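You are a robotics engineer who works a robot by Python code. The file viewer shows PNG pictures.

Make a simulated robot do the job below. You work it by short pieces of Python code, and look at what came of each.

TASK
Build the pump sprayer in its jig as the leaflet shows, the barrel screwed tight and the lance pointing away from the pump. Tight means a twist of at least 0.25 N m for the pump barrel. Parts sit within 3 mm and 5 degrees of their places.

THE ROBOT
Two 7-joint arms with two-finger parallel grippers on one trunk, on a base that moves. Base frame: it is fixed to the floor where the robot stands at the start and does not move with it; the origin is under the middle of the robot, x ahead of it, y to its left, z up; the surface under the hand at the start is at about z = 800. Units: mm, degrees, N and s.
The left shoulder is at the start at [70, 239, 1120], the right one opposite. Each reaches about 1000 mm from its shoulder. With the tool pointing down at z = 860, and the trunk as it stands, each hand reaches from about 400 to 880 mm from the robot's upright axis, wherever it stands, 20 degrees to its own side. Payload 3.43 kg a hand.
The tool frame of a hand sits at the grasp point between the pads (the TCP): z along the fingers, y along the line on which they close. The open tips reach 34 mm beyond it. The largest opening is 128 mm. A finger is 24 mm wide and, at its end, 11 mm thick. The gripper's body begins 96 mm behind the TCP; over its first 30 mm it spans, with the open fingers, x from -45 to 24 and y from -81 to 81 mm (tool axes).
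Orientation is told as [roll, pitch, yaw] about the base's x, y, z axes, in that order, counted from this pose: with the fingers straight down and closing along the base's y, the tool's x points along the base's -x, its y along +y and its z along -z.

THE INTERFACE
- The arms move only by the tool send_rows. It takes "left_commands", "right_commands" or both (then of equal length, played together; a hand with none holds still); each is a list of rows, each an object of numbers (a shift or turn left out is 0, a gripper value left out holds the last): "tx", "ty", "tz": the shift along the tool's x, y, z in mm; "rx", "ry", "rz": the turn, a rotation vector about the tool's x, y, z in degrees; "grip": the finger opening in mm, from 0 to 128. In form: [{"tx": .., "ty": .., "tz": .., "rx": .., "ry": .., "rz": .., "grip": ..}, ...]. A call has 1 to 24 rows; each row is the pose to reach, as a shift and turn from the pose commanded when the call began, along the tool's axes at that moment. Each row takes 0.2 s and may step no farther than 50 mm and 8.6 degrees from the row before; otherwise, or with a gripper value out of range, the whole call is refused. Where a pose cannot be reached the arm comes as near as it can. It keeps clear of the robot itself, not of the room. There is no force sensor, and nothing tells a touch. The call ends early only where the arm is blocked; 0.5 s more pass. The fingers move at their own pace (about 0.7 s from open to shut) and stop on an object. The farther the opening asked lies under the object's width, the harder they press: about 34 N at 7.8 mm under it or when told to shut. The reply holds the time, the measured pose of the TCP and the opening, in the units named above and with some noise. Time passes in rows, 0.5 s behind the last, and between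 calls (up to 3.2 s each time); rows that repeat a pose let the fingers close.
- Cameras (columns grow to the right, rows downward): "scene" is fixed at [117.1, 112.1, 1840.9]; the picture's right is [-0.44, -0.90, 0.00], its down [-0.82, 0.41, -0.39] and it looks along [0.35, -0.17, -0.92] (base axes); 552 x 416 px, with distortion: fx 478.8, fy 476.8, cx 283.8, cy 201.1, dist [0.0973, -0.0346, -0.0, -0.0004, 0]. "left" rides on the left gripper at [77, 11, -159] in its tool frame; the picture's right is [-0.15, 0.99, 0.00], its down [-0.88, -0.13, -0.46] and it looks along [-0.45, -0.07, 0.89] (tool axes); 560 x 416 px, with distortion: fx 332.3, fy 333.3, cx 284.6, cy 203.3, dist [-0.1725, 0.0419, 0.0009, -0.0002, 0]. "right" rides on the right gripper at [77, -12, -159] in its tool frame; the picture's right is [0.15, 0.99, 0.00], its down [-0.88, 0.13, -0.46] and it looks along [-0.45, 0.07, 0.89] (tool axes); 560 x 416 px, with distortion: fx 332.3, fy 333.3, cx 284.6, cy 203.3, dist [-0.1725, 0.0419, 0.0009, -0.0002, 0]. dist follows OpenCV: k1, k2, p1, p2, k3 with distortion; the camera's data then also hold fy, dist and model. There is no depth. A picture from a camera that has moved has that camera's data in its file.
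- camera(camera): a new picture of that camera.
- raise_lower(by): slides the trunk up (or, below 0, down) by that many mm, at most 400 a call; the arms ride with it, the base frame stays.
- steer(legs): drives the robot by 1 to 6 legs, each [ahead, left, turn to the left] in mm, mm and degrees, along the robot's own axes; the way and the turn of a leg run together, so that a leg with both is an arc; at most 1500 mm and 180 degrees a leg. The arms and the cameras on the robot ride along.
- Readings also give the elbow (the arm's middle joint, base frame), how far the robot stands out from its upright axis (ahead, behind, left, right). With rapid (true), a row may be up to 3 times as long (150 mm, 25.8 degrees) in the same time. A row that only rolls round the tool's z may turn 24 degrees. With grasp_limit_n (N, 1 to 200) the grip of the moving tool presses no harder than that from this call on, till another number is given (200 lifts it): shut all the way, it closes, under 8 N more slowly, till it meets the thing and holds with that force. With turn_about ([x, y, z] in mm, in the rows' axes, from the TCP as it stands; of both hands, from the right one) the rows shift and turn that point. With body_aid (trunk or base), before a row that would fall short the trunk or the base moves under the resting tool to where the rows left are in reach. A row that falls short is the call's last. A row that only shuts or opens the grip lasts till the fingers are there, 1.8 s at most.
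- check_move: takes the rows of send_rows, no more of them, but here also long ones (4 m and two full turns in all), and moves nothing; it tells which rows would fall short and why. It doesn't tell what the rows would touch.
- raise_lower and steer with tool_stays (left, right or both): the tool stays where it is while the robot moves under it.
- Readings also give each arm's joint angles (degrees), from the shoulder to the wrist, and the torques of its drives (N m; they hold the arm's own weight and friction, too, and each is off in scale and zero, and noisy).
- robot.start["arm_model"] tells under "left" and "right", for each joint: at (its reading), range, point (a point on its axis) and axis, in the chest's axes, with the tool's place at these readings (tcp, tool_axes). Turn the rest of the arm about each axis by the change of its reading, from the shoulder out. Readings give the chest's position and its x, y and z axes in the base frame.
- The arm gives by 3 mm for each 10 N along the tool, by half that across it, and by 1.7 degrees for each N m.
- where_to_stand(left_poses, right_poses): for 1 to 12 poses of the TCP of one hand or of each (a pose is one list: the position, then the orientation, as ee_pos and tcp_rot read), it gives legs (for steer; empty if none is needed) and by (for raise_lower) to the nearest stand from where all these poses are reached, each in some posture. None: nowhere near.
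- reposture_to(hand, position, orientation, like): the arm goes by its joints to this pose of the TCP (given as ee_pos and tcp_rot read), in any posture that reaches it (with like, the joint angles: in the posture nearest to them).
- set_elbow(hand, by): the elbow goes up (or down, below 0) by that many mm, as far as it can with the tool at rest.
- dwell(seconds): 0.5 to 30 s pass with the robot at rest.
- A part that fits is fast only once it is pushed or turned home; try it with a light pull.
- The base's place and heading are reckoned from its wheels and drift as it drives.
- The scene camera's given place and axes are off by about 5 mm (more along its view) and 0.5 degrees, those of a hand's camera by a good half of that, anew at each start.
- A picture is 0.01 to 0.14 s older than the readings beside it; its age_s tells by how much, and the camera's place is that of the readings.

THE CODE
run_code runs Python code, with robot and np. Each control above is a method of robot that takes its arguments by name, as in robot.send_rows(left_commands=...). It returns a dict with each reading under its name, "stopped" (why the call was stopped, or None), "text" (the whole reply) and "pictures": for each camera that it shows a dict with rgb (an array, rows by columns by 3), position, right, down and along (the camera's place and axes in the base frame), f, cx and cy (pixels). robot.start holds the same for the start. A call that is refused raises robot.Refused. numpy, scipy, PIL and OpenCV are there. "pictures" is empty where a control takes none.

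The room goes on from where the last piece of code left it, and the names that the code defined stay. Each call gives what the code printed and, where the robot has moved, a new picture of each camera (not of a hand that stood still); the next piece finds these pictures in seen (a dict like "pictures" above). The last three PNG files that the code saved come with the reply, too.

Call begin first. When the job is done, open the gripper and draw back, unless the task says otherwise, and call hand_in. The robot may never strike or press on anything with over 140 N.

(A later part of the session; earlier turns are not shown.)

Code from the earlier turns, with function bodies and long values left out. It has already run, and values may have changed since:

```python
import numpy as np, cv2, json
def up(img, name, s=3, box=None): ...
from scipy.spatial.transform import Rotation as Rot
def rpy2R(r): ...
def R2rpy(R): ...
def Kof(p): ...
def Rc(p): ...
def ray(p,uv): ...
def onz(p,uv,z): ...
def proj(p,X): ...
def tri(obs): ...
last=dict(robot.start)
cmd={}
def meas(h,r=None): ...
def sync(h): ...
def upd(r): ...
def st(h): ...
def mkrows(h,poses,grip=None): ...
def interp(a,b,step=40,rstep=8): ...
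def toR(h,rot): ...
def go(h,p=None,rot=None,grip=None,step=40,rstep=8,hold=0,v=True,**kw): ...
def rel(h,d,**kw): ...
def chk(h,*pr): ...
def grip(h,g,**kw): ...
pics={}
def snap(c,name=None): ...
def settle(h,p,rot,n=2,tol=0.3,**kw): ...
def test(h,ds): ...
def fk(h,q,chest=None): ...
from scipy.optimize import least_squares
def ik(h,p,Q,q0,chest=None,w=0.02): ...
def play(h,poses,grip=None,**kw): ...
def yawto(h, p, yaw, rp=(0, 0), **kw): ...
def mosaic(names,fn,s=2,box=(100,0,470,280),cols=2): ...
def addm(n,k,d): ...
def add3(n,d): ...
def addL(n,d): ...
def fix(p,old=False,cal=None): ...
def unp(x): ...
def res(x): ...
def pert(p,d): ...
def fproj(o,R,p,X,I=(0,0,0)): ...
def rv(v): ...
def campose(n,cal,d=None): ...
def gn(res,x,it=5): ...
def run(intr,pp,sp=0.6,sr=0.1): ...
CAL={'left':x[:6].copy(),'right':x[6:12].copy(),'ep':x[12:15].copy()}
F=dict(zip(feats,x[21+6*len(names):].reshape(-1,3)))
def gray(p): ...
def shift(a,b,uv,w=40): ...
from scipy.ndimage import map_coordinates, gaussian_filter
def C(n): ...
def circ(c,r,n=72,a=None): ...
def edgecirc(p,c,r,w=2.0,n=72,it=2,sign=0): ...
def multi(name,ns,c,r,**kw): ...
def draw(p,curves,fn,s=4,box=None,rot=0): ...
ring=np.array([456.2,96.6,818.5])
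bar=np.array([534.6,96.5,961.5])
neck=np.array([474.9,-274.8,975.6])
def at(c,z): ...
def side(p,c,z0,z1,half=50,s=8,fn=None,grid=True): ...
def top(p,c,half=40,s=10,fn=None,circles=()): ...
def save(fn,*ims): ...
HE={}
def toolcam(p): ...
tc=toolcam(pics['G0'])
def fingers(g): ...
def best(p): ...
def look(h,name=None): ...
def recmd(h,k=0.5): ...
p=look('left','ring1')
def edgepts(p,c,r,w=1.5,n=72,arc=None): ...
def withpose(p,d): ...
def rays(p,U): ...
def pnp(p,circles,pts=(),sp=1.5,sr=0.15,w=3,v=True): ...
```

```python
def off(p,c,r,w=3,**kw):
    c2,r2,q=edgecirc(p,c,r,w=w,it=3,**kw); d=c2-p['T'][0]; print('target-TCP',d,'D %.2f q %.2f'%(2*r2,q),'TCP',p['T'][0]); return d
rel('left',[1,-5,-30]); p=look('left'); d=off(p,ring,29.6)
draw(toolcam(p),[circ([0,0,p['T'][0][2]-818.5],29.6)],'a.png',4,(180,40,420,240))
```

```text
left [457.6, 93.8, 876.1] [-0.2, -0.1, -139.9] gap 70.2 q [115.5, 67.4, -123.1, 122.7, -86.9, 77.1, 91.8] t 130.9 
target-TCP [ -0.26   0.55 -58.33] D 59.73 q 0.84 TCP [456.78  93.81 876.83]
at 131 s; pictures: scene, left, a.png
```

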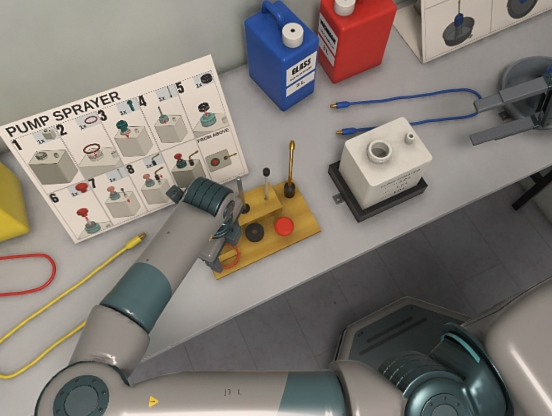

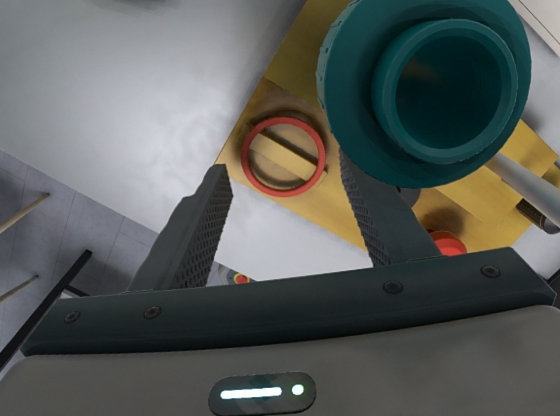

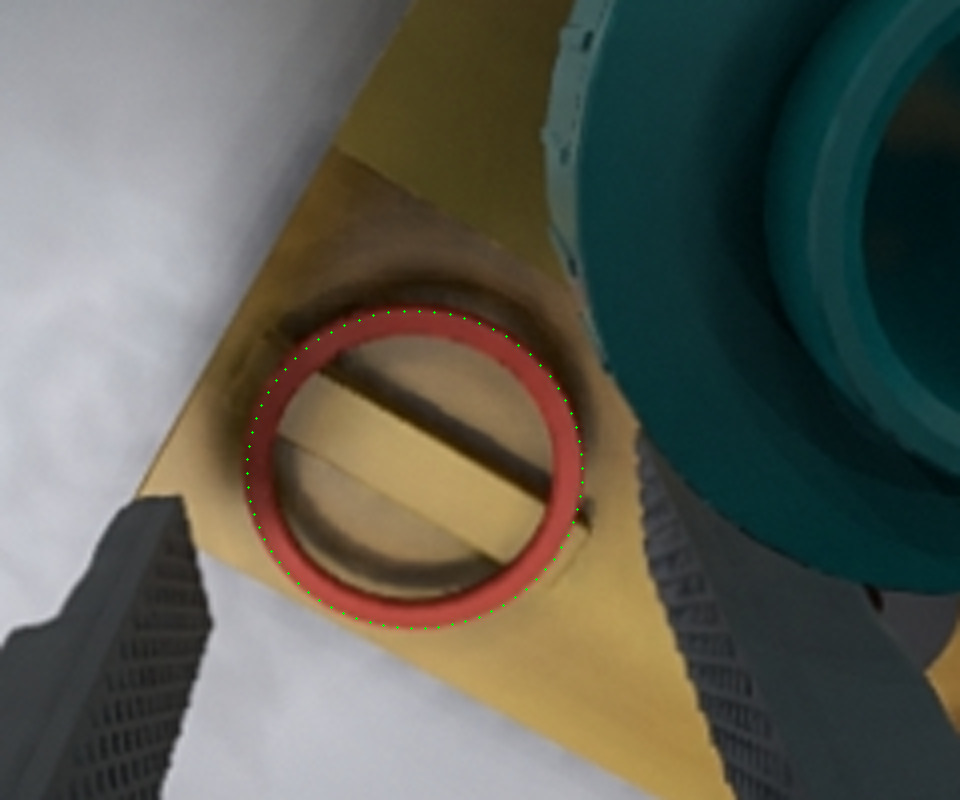

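```python
d=off(p,at(bar,962)+[1,-2,0],13.5); print('barrel in tool',p['T'][1].T@d)
rel('left',[0,0.3,-18],step=10); p=look('left'); d=off(p,ring+[0,-2,0],29.6); d=off(p,at(bar,962)+[1,-2,0],13.5)
rel('left',[0,0,-12],step=6); p=look('left','ring2')
draw(toolcam(p),[circ([0,0,p['T'][0][2]-818.5],29.8)],'a.png',4,(180,60,420,260)); print(p['T'][0])
```

```text
target-TCP [79.7   0.63 85.17] D 27.32 q 0.99 TCP [456.78  93.81 876.83]
barrel in tool [ 61.28  50.62 -85.37]
left [457.1, 92.0, 858.3] [-0.2, -0.1, -139.9] gap 70.2 q [113.1, 67.0, -123.6, 122.6, -89.0, 75.1, 92.5] t 131.8 
target-TCP [ -0.44   2.08 -38.98] D 59.79 q 0.82 TCP [456.03  91.96 857.48]
target-TCP [ 79.66   2.04 104.52] D 27.31 q 0.99 TCP [456.03  91.96 857.48]
left [457.3, 91.7, 844.8] [-0.1, -0.1, -139.9] gap 70.2 q [111.6, 66.8, -123.8, 122.3, -90.3, 73.9, 92.6] t 132.5 
[457.34  91.95 844.7 ]
at 133 s; pictures: scene, left, a.png
```

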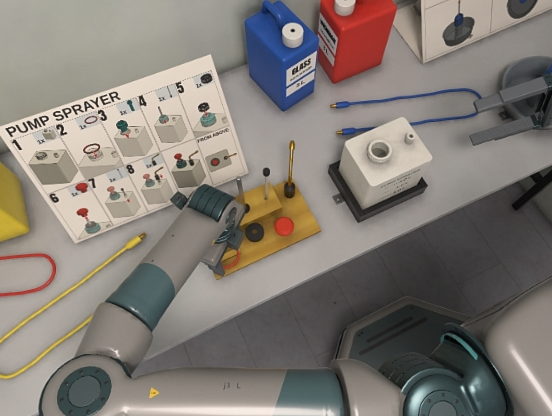

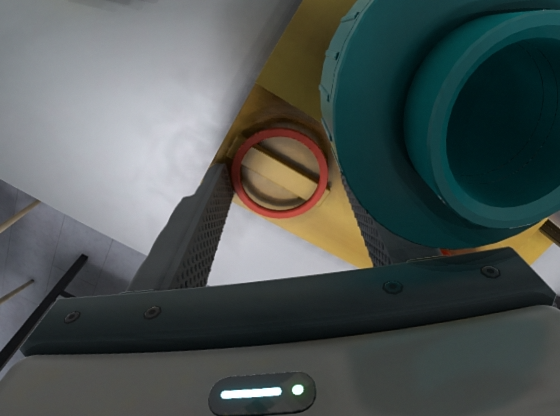

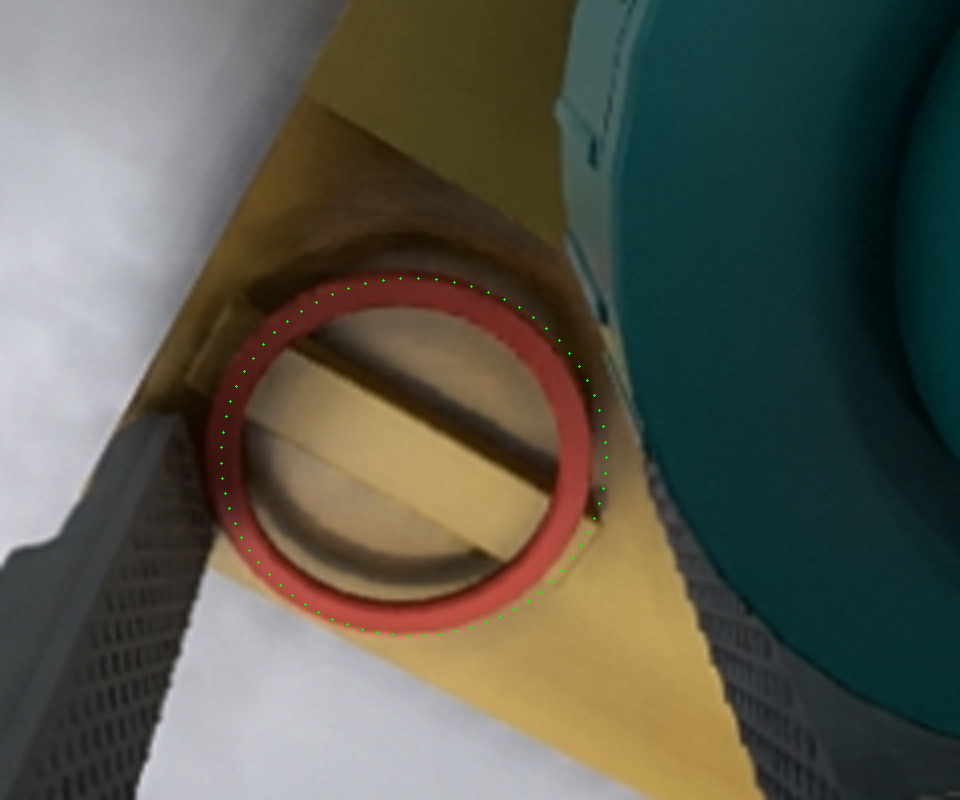

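```python
rel('left',[-0.7,1.6,0.5])
grip('left',0,grasp_limit_n=12)
p=look('left','ring3')
rel('left',[0,0,25],step=12)
p2=look('left','ring4')
save('a.png',draw(toolcam(p),[circ([0,0,26.5],29.8)],None,5,(200,100,360,250)),draw(toolcam(p2),[circ([0,0,26.5],29.8)],None,5,(200,100,360,250)))
```

```text
left [457.0, 93.4, 844.8] [-0.1, 0.0, -139.9] gap 70.2 q [111.6, 67.1, -123.8, 122.3, -90.3, 74.0, 92.4] t 133.2 
left [457.2, 93.0, 845.1] [-0.1, -0.1, -139.9] gap 57.3 q [111.5, 67.1, -123.7, 122.3, -90.2, 74.1, 92.4] t 134.8 
left [456.4, 93.2, 869.6] [-0.1, -0.1, -139.9] gap 57.3 q [113.7, 67.6, -122.0, 122.7, -87.8, 77.0, 91.9] t 136.0
at 136 s; pictures: scene, left, a.png
```

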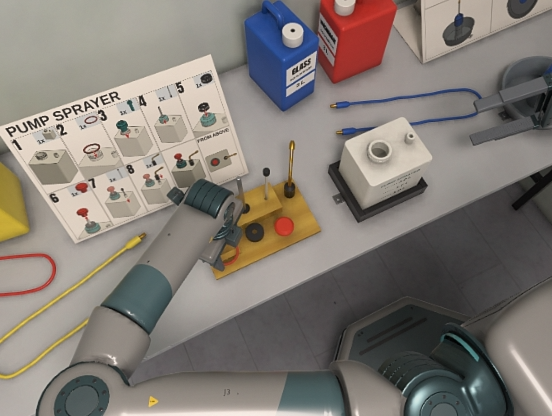

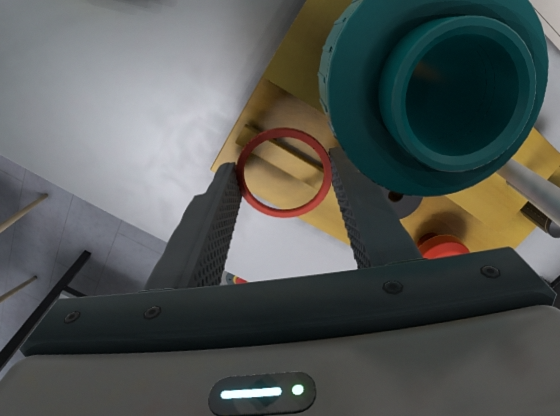

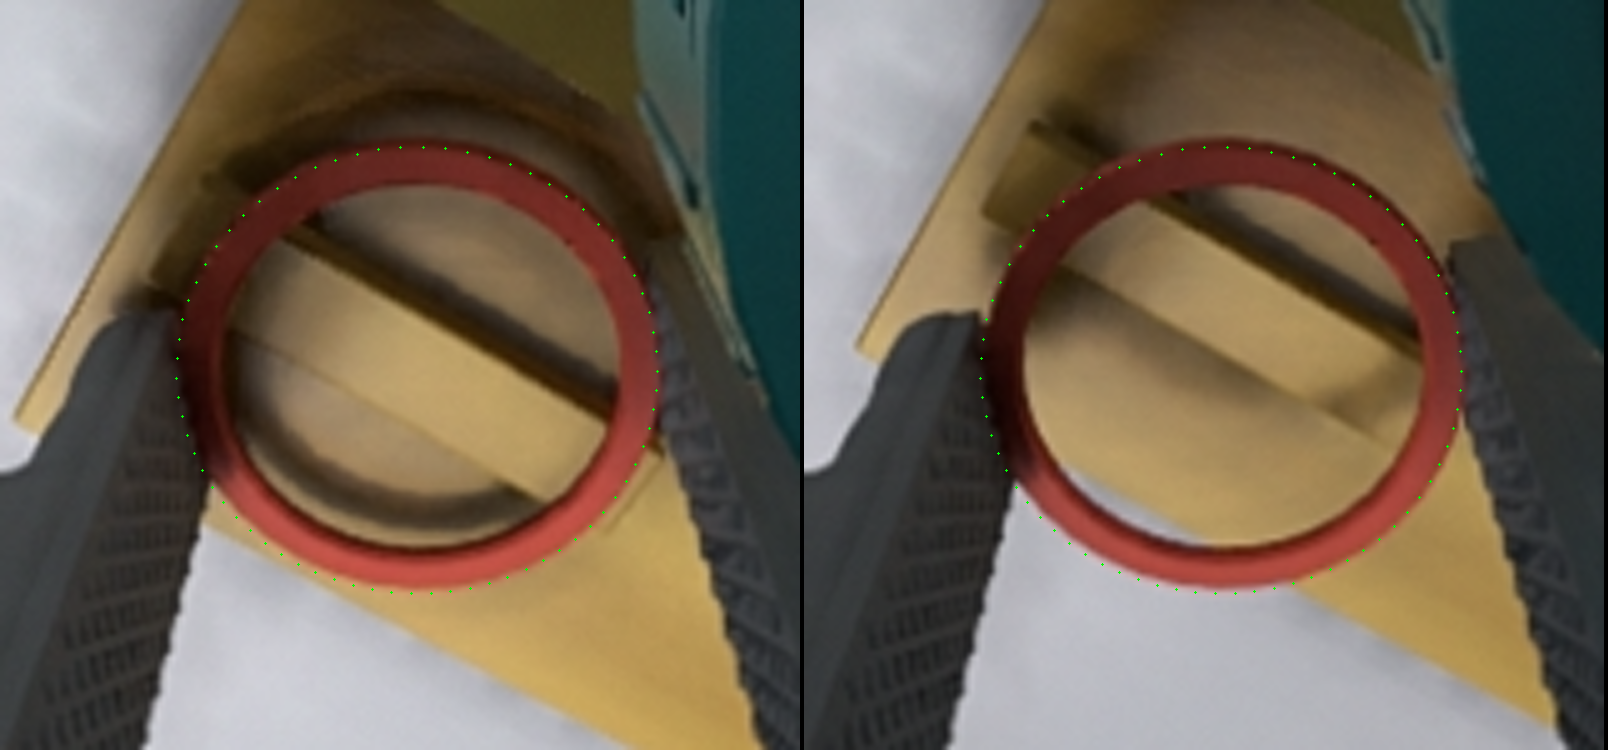

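```python
rel('left',[0,0,210]); recmd('left')
yawto('left',[474.9,-274.8,1080],155); recmd('left')
yawto('left',[474.9,-274.8,1018],155,step=25)
p=look('left','ring5'); o=look('right','O4')
print('ring in tool',edgecirc(toolcam(p),[1,0.4,26.5],29.7,w=1.5))
d=off(p,neck,18.2,w=4)
side(o,neck,950,1010,50,12,'a.png'); top(p,neck,45,9,'b.png',(18.2,24))
```

```text
left [456.8, 91.3, 1081.4] [-0.1, -0.1, -139.9] gap 57.3 q [134.0, 63.9, -113.4, 114.6, -66.3, 97.7, 87.9] t 137.9 
left [474.0, -275.8, 1079.1] [0.0, 0.3, 155.0] gap 57.3 q [121.5, 19.2, -98.1, 107.1, -61.0, 84.1, 58.8] t 140.4 
left [475.3, -275.8, 1017.3] [0.2, 0.0, 154.9] gap 57.3 q [116.9, 19.2, -101.1, 111.1, -66.9, 79.5, 61.8] t 141.5 
ring in tool (array([ 0.29,  0.46, 26.5 ]), np.float64(29.596166816591186), 0.7313432835820896)
target-TCP [ -1.25  -2.43 -41.42] D 41.29 q 0.58 TCP [ 474.03 -275.21 1017.02]
at 142 s; pictures: scene, left, a.png, b.png
```

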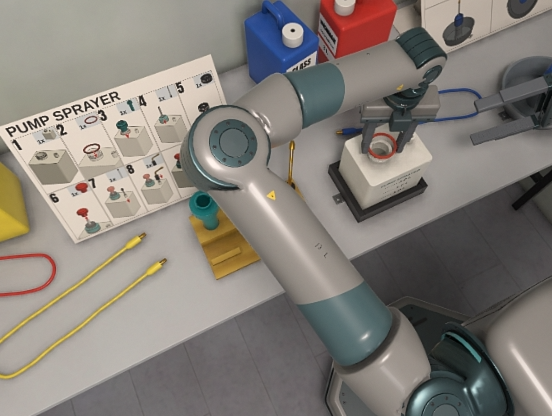

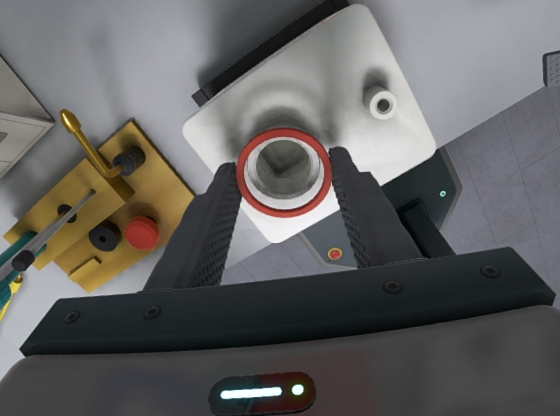

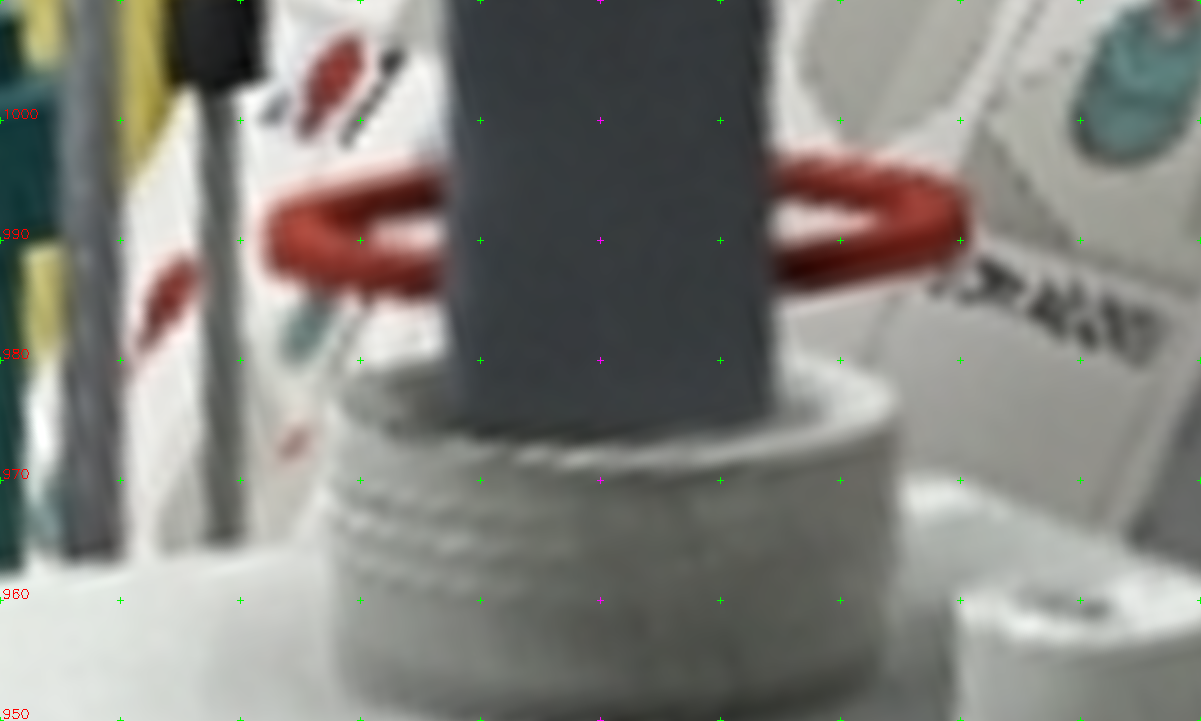

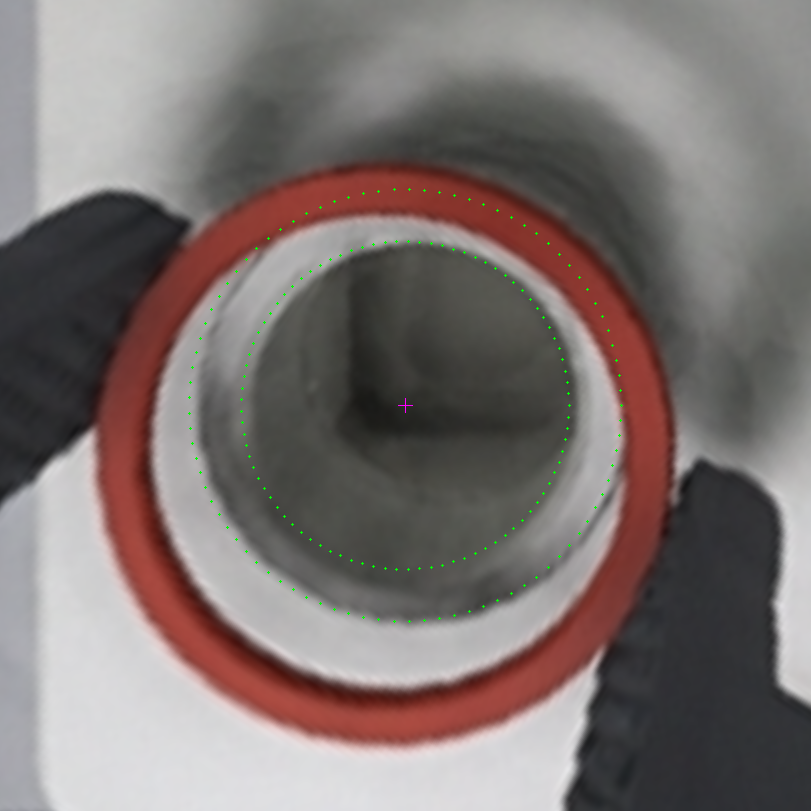

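```python
rel('left',[0,0,-11],step=5)
p=look('left'); o=look('right')
a=side(o,neck,950,1000,45,9); b=top(p,neck,40,9,None,(18.2,24))
save('a.png',a,b)
```

```text
left [475.0, -273.2, 1007.4] [0.2, 0.1, 154.9] gap 57.3 q [116.0, 19.3, -101.8, 111.9, -68.2, 78.7, 62.4] t 142.7
at 143 s; pictures: scene, left, a.png
```

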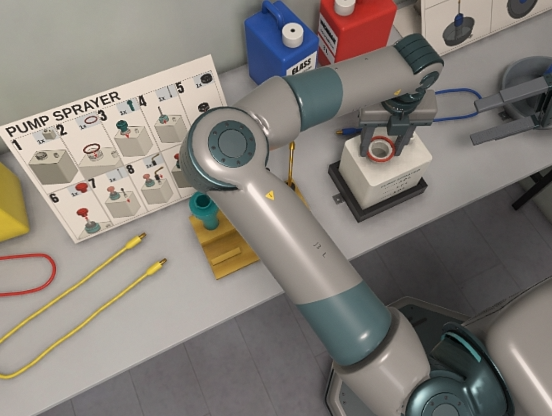

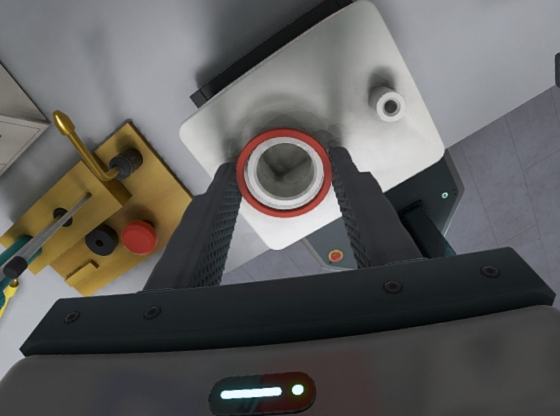

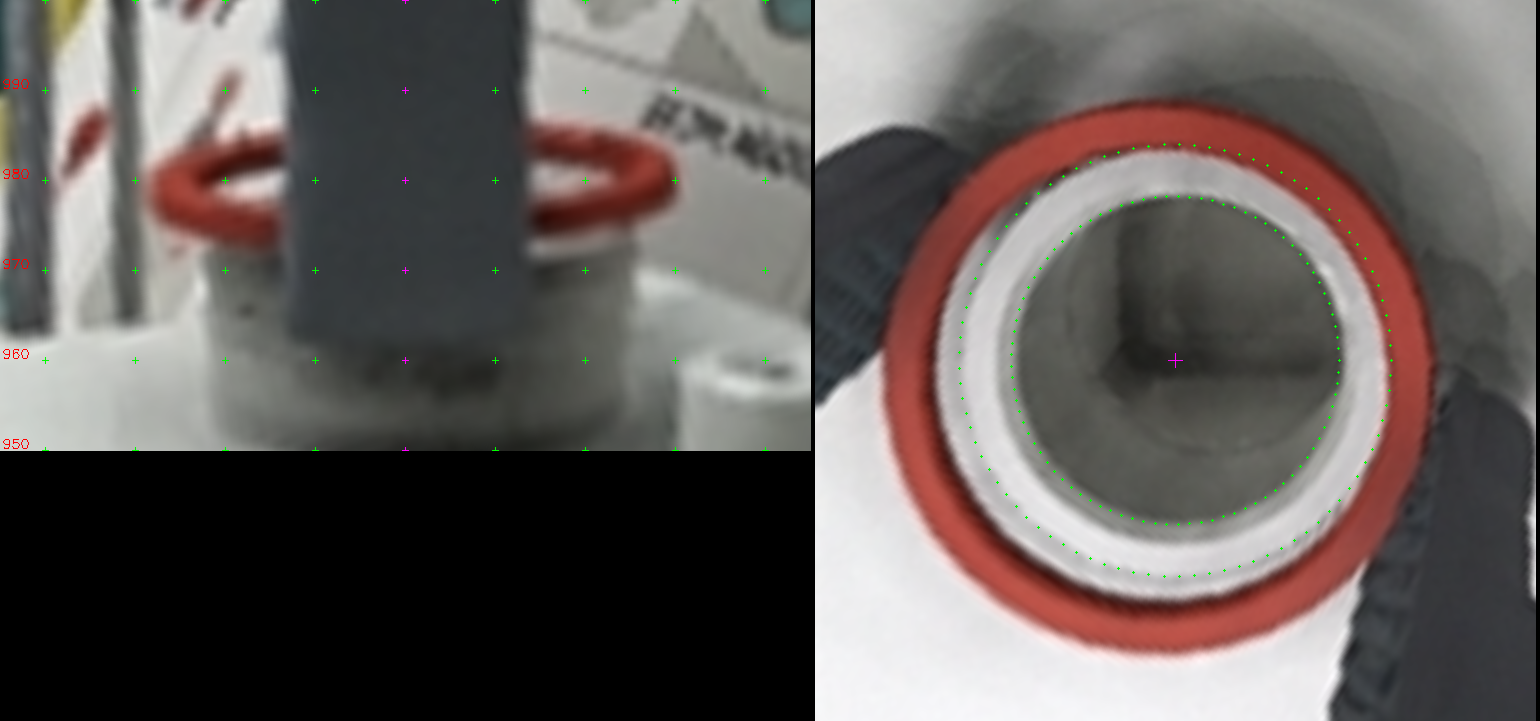

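```python
rel('left',[0.5,-1.0,-1])
rel('left',[0,0,-13],step=2.5)
p=look('left'); o=look('right')
a=side(o,neck,945,1000,45,9); b=top(p,at(neck,965),40,9,None,(24,))
save('a.png',a,b); print(edgecirc(toolcam(p),[1,0.4,26.5],29.7,w=1.5),cmd['left'][0])
```

```text
left [473.2, -275.4, 1005.5] [0.2, 0.1, 154.9] gap 57.3 q [115.9, 19.2, -101.8, 111.7, -68.2, 78.7, 62.4] t 143.6 
left [474.6, -275.5, 993.5] [0.2, 0.1, 154.9] gap 57.3 q [114.9, 19.0, -102.4, 112.3, -69.6, 77.8, 63.0] t 145.5 
(array([ 0.44,  0.37, 26.5 ]), np.float64(29.584059102324893), 0.6764705882352942) [ 475.4 -275.8  993. ]
at 146 s; pictures: scene, left, a.png
```

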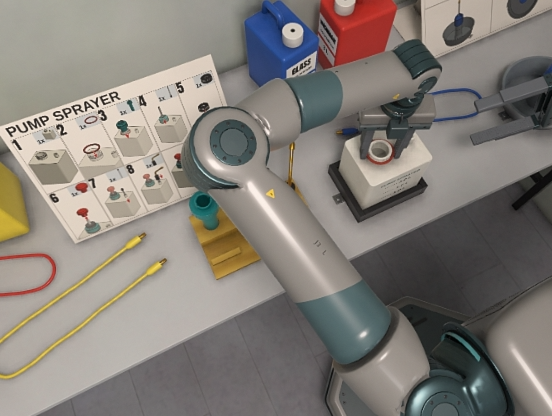

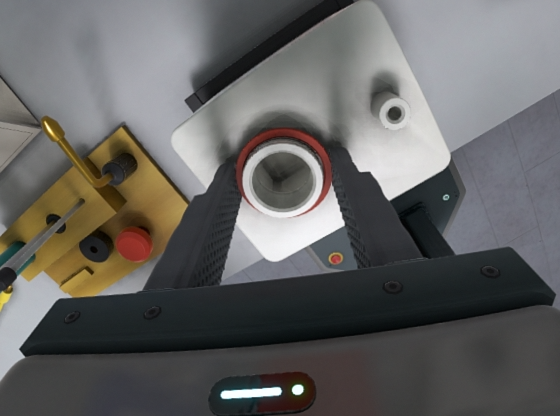

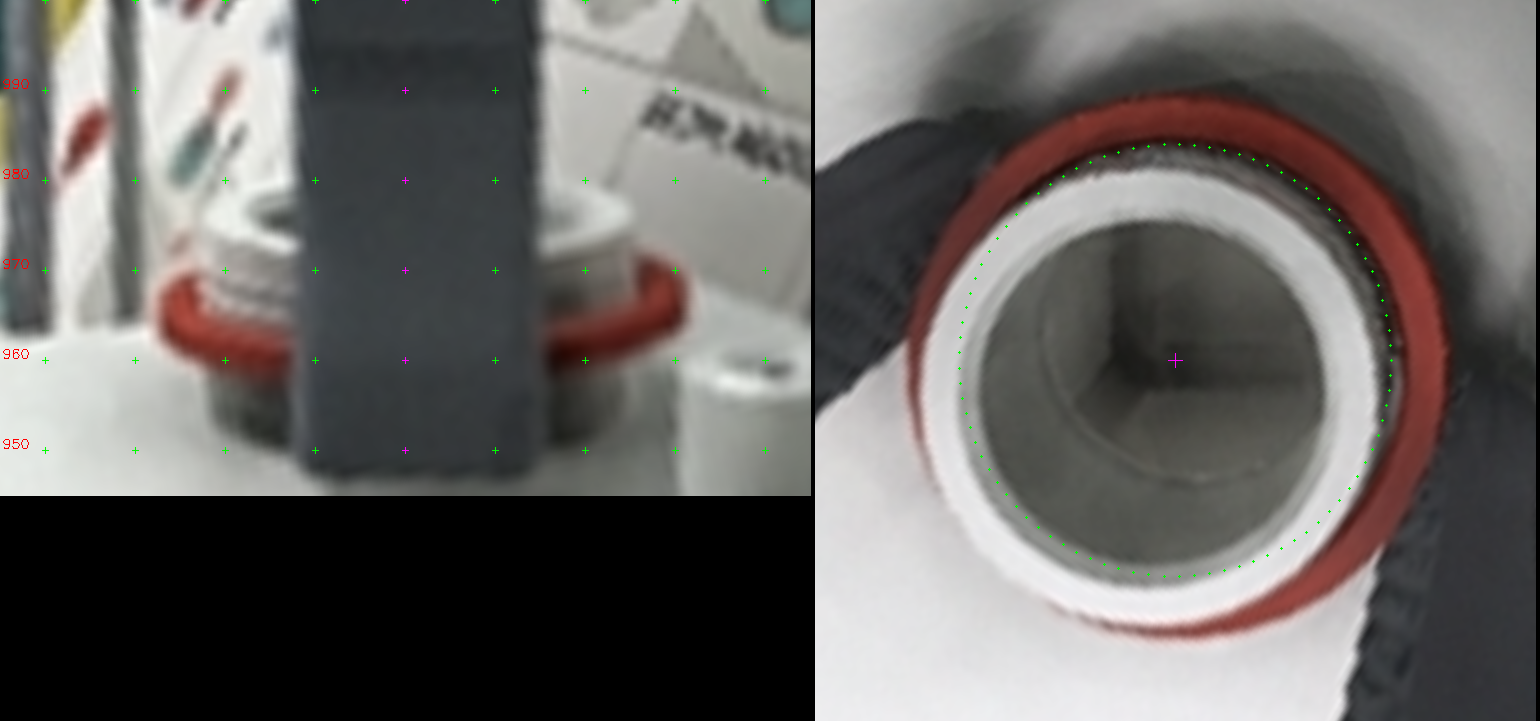

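```python
grip('left',68)
rel('left',[0,0,25],step=12)
p=look('left'); o=look('right','O5')
a=side(o,neck,940,1000,45,9); b=top(p,at(neck,958.3),40,9,None,(24,29.6))
save('a.png',a,b)
```

```text
left [474.5, -274.1, 993.1] [0.1, 0.0, 154.9] gap 68.3 q [115.0, 19.1, -102.4, 112.4, -69.5, 77.9, 63.0] t 146.1 
left [474.5, -273.5, 1018.3] [0.2, 0.0, 154.9] gap 68.3 q [117.4, 19.3, -101.5, 111.0, -66.5, 79.4, 61.4] t 147.3
at 147 s; pictures: scene, left, a.png
```

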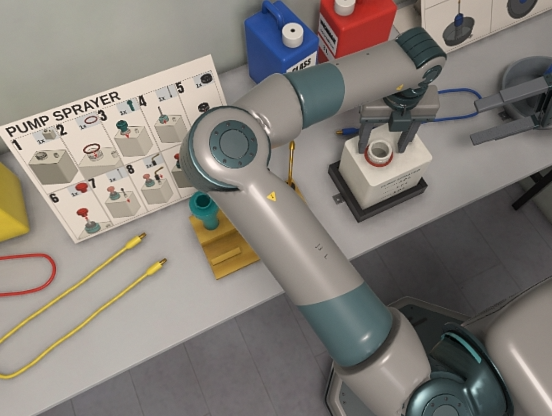

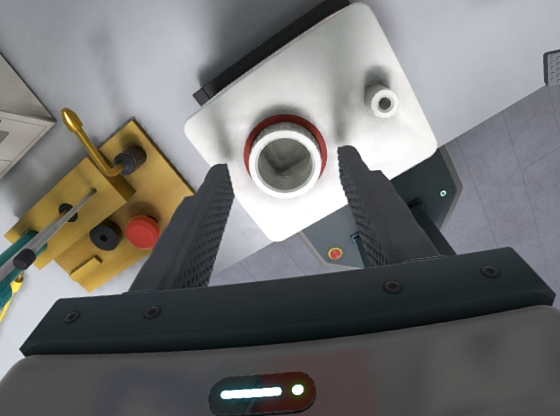

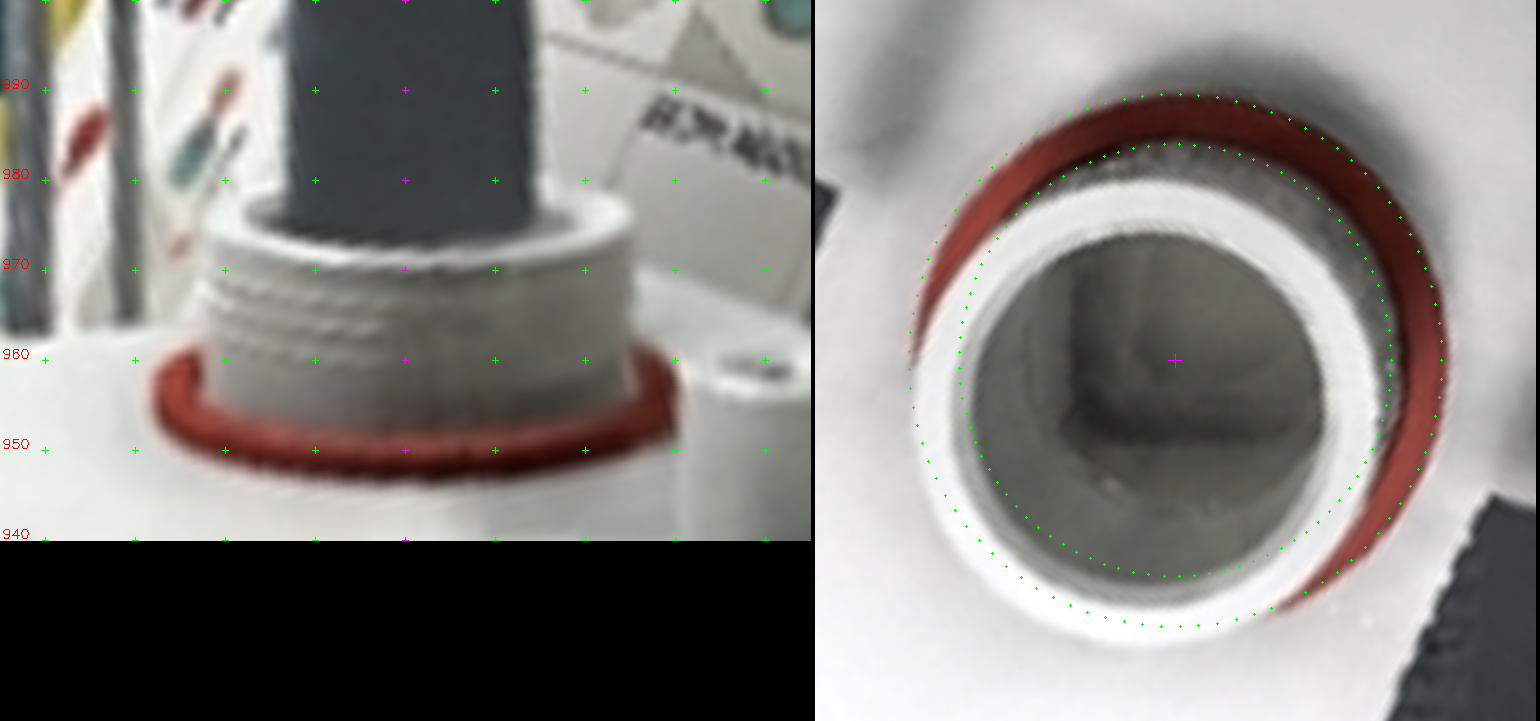

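```python
rel('left',[0,0,65],grip=78); recmd('left')
yawto('left',[535,94.5,1085],155); recmd('left')
yawto('left',[535,94.5,1010],155)
p=look('left'); d=off(p,at(bar,962),13.5); d2=off(p,at(bar,950.5),29.25)
top(p,at(bar,950.5),45,9,'a.png',(29.25,))
```

```text
left [476.1, -273.2, 1082.9] [0.2, 0.0, 154.9] gap 78.6 q [121.4, 19.4, -97.5, 106.5, -60.7, 85.1, 58.4] t 148.2 
left [534.4, 94.3, 1083.9] [0.2, 0.0, 154.9] gap 78.6 q [121.3, 57.9, -102.4, 100.6, -71.2, 100.9, 17.3] t 151.5 
left [535.2, 93.9, 1012.0] [0.1, -0.1, 154.9] gap 78.6 q [116.5, 60.1, -105.8, 105.4, -75.6, 93.7, 18.4] t 152.4 
target-TCP [ -0.09   0.84 -49.64] D 29.01 q 0.65 TCP [ 534.22   93.74 1011.64]
target-TCP [  0.79   1.38 -61.14] D 58.25 q 0.89 TCP [ 534.22   93.74 1011.64]
at 152 s; pictures: scene, left, a.png
```

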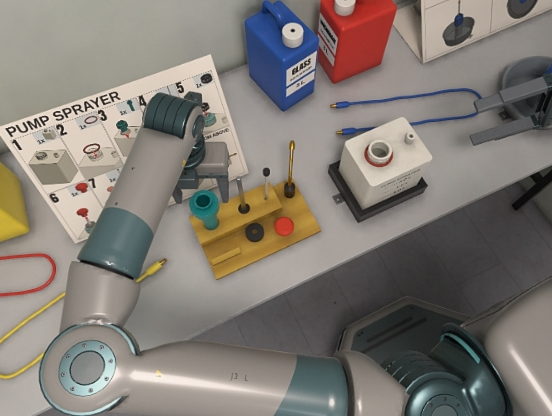

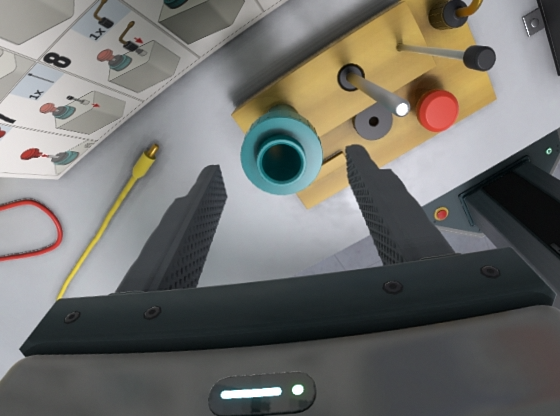

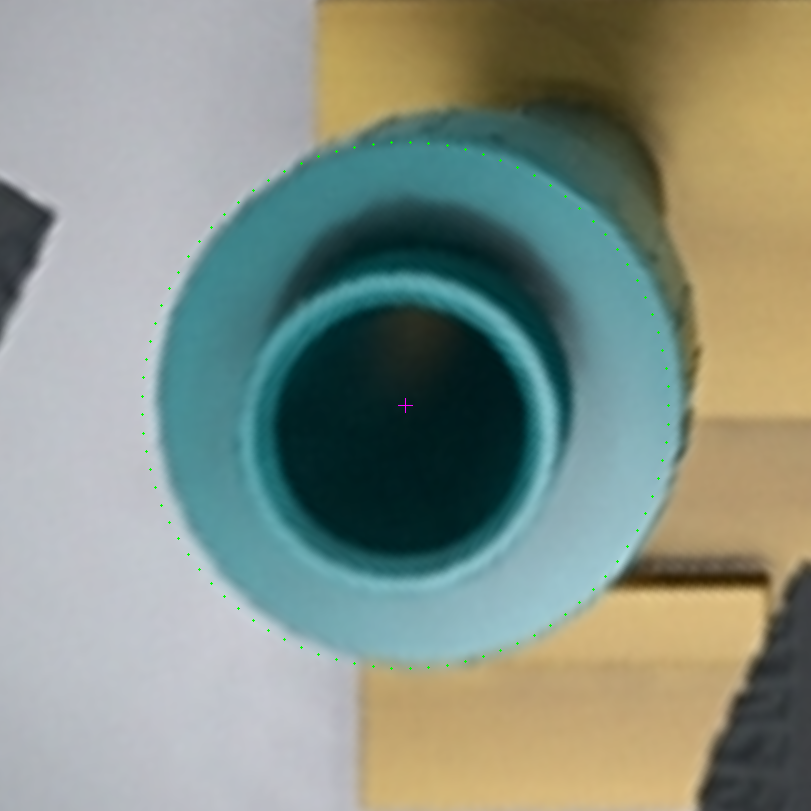

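```python
rel('left',[0.6,1.4,-46],step=15)
p=look('left'); d2=off(p,at(bar,950.5),29.25,w=2.5); d=off(p,at(bar,962)+[0,-1.5,0],13.5,w=1.5)
draw(toolcam(p),[circ([0,0,p['T'][0][2]-950.5],29.25)],'a.png',4,(180,80,420,280))
```

```text
left [535.2, 94.6, 964.5] [0.2, -0.1, 154.9] gap 78.6 q [112.1, 61.0, -106.6, 107.0, -79.2, 89.6, 18.9] t 153.7 
target-TCP [ -0.52   0.42 -14.43] D 58.13 q 0.99 TCP [534.09  95.04 964.93]
target-TCP [-0.06 -0.19 -2.93] D 26.73 q 0.95 TCP [534.09  95.04 964.93]
at 154 s; pictures: scene, left, a.png
```

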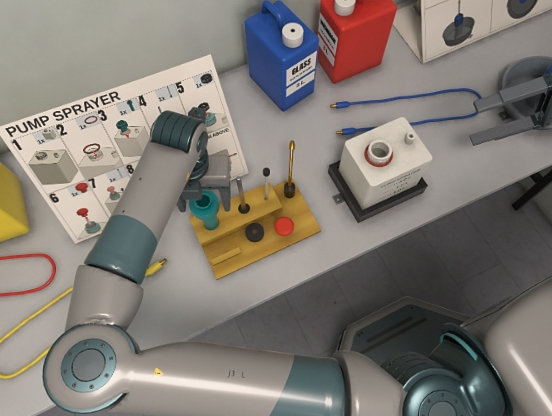

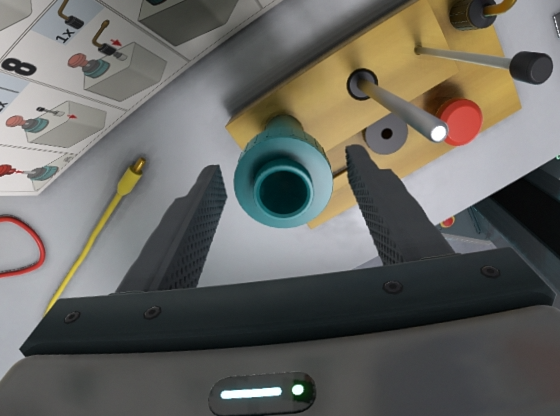

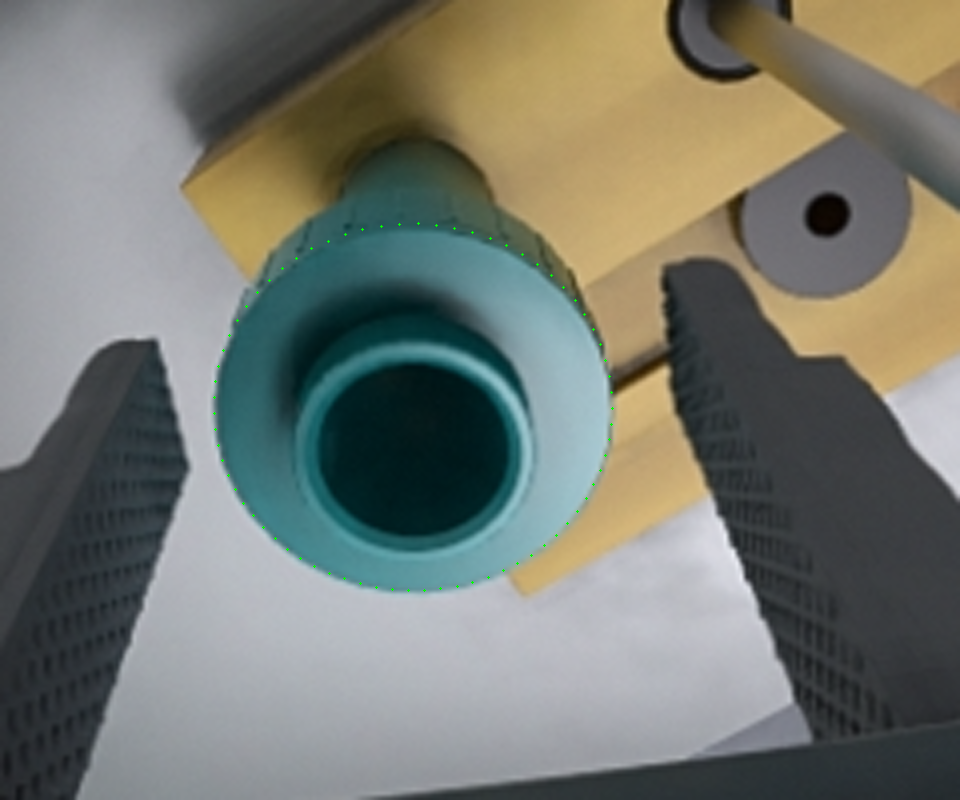

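```python
grip('left',0,grasp_limit_n=25)
p0=look('left','bar0'); print(last['left_joint torques'])
rel('left',[0,0,45],step=6)
p=look('left','bar1'); print(last['left_joint torques'])
cur=[circ([0,0,14.5],29.25),circ([0,0,157],16)]
save('a.png',draw(toolcam(p0),cur,None,4,(200,70,380,250)),draw(toolcam(p),cur,None,4,(200,70,380,250)))
```

```text
left [535.3, 95.0, 964.7] [0.1, -0.1, 155.0] gap 57.6 q [112.0, 60.9, -106.6, 106.8, -79.1, 89.7, 18.8] t 154.7 
[16.58, -6.38, 5.8, -1.95, 0.2, 0.08, 0.14]
left [534.3, 96.8, 1009.2] [-0.2, -0.2, 155.0] gap 57.6 q [115.8, 60.3, -105.4, 105.4, -76.4, 93.7, 18.4] t 156.7 
[17.99, -7.65, 6.02, -2.74, 0.4, 0.07, 0.24]
at 157 s; pictures: scene, left, a.png
```

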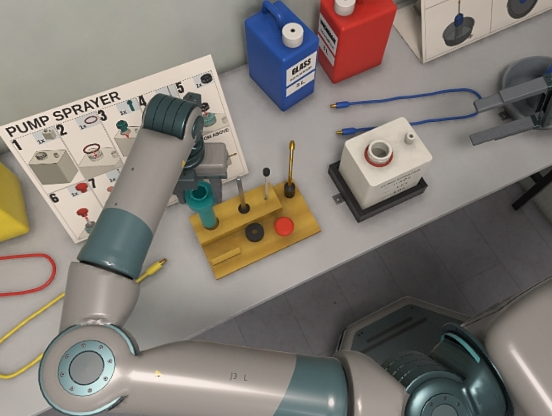

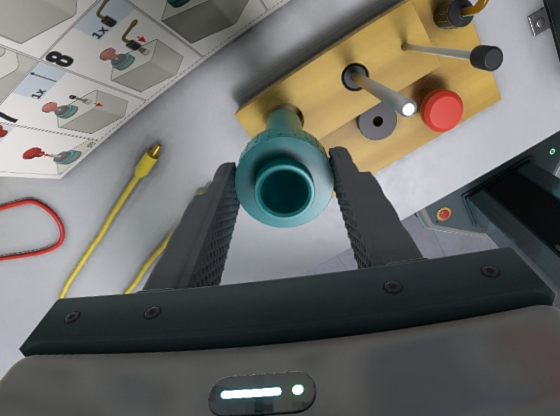

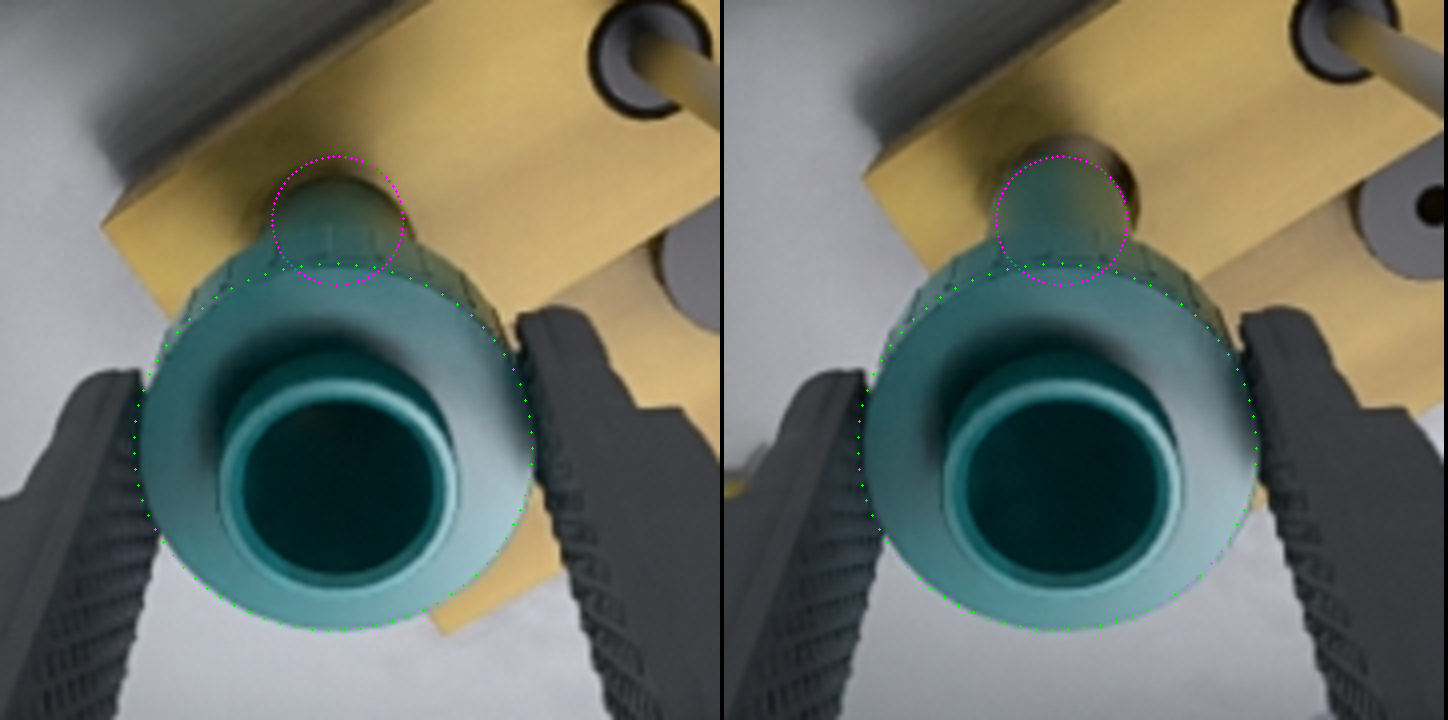

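```python
recmd('left')
chk('left',([500,95,1175],[0,0,155]),([475,-275,1175],[0,0,155]))
yawto('left',[520,95,1100],155); yawto('left',[480,80,1175],155); recmd('left')
yawto('left',[475,-275,1175],155); recmd('left')
yawto('left',[475,-275,1145],155,step=15)
p=look('left','bar2'); o=look('right','O6'); print(last['left_joint torques'])
save('a.png',side(o,neck,950,1140,45,6),draw(toolcam(p),cur,None,6,(220,60,350,240)))
side(o,neck,960,1010,35,14,'b.png')
```

```text
every row is in reach
left [519.2, 93.1, 1100.2] [-0.2, -0.2, 154.9] gap 57.6 q [123.8, 58.5, -102.4, 102.2, -69.7, 102.6, 18.4] t 157.9 
left [479.3, 79.1, 1174.3] [0.1, -0.1, 155.0] gap 57.6 q [133.6, 57.3, -103.2, 102.5, -61.8, 107.9, 21.5] t 159.1 
left [472.6, -276.6, 1176.5] [-0.1, 0.1, 155.1] gap 57.6 q [131.7, 17.5, -99.0, 97.6, -50.5, 89.7, 51.4] t 161.7 
left [474.7, -273.9, 1144.7] [-0.1, 0.1, 155.0] gap 57.6 q [129.7, 18.3, -100.1, 101.0, -52.9, 86.8, 52.8] t 163.4 
[18.59, 0.5, 4.52, -5.91, 0.24, -0.03, 0.17]
at 163 s; pictures: scene, left, a.png, b.png
```

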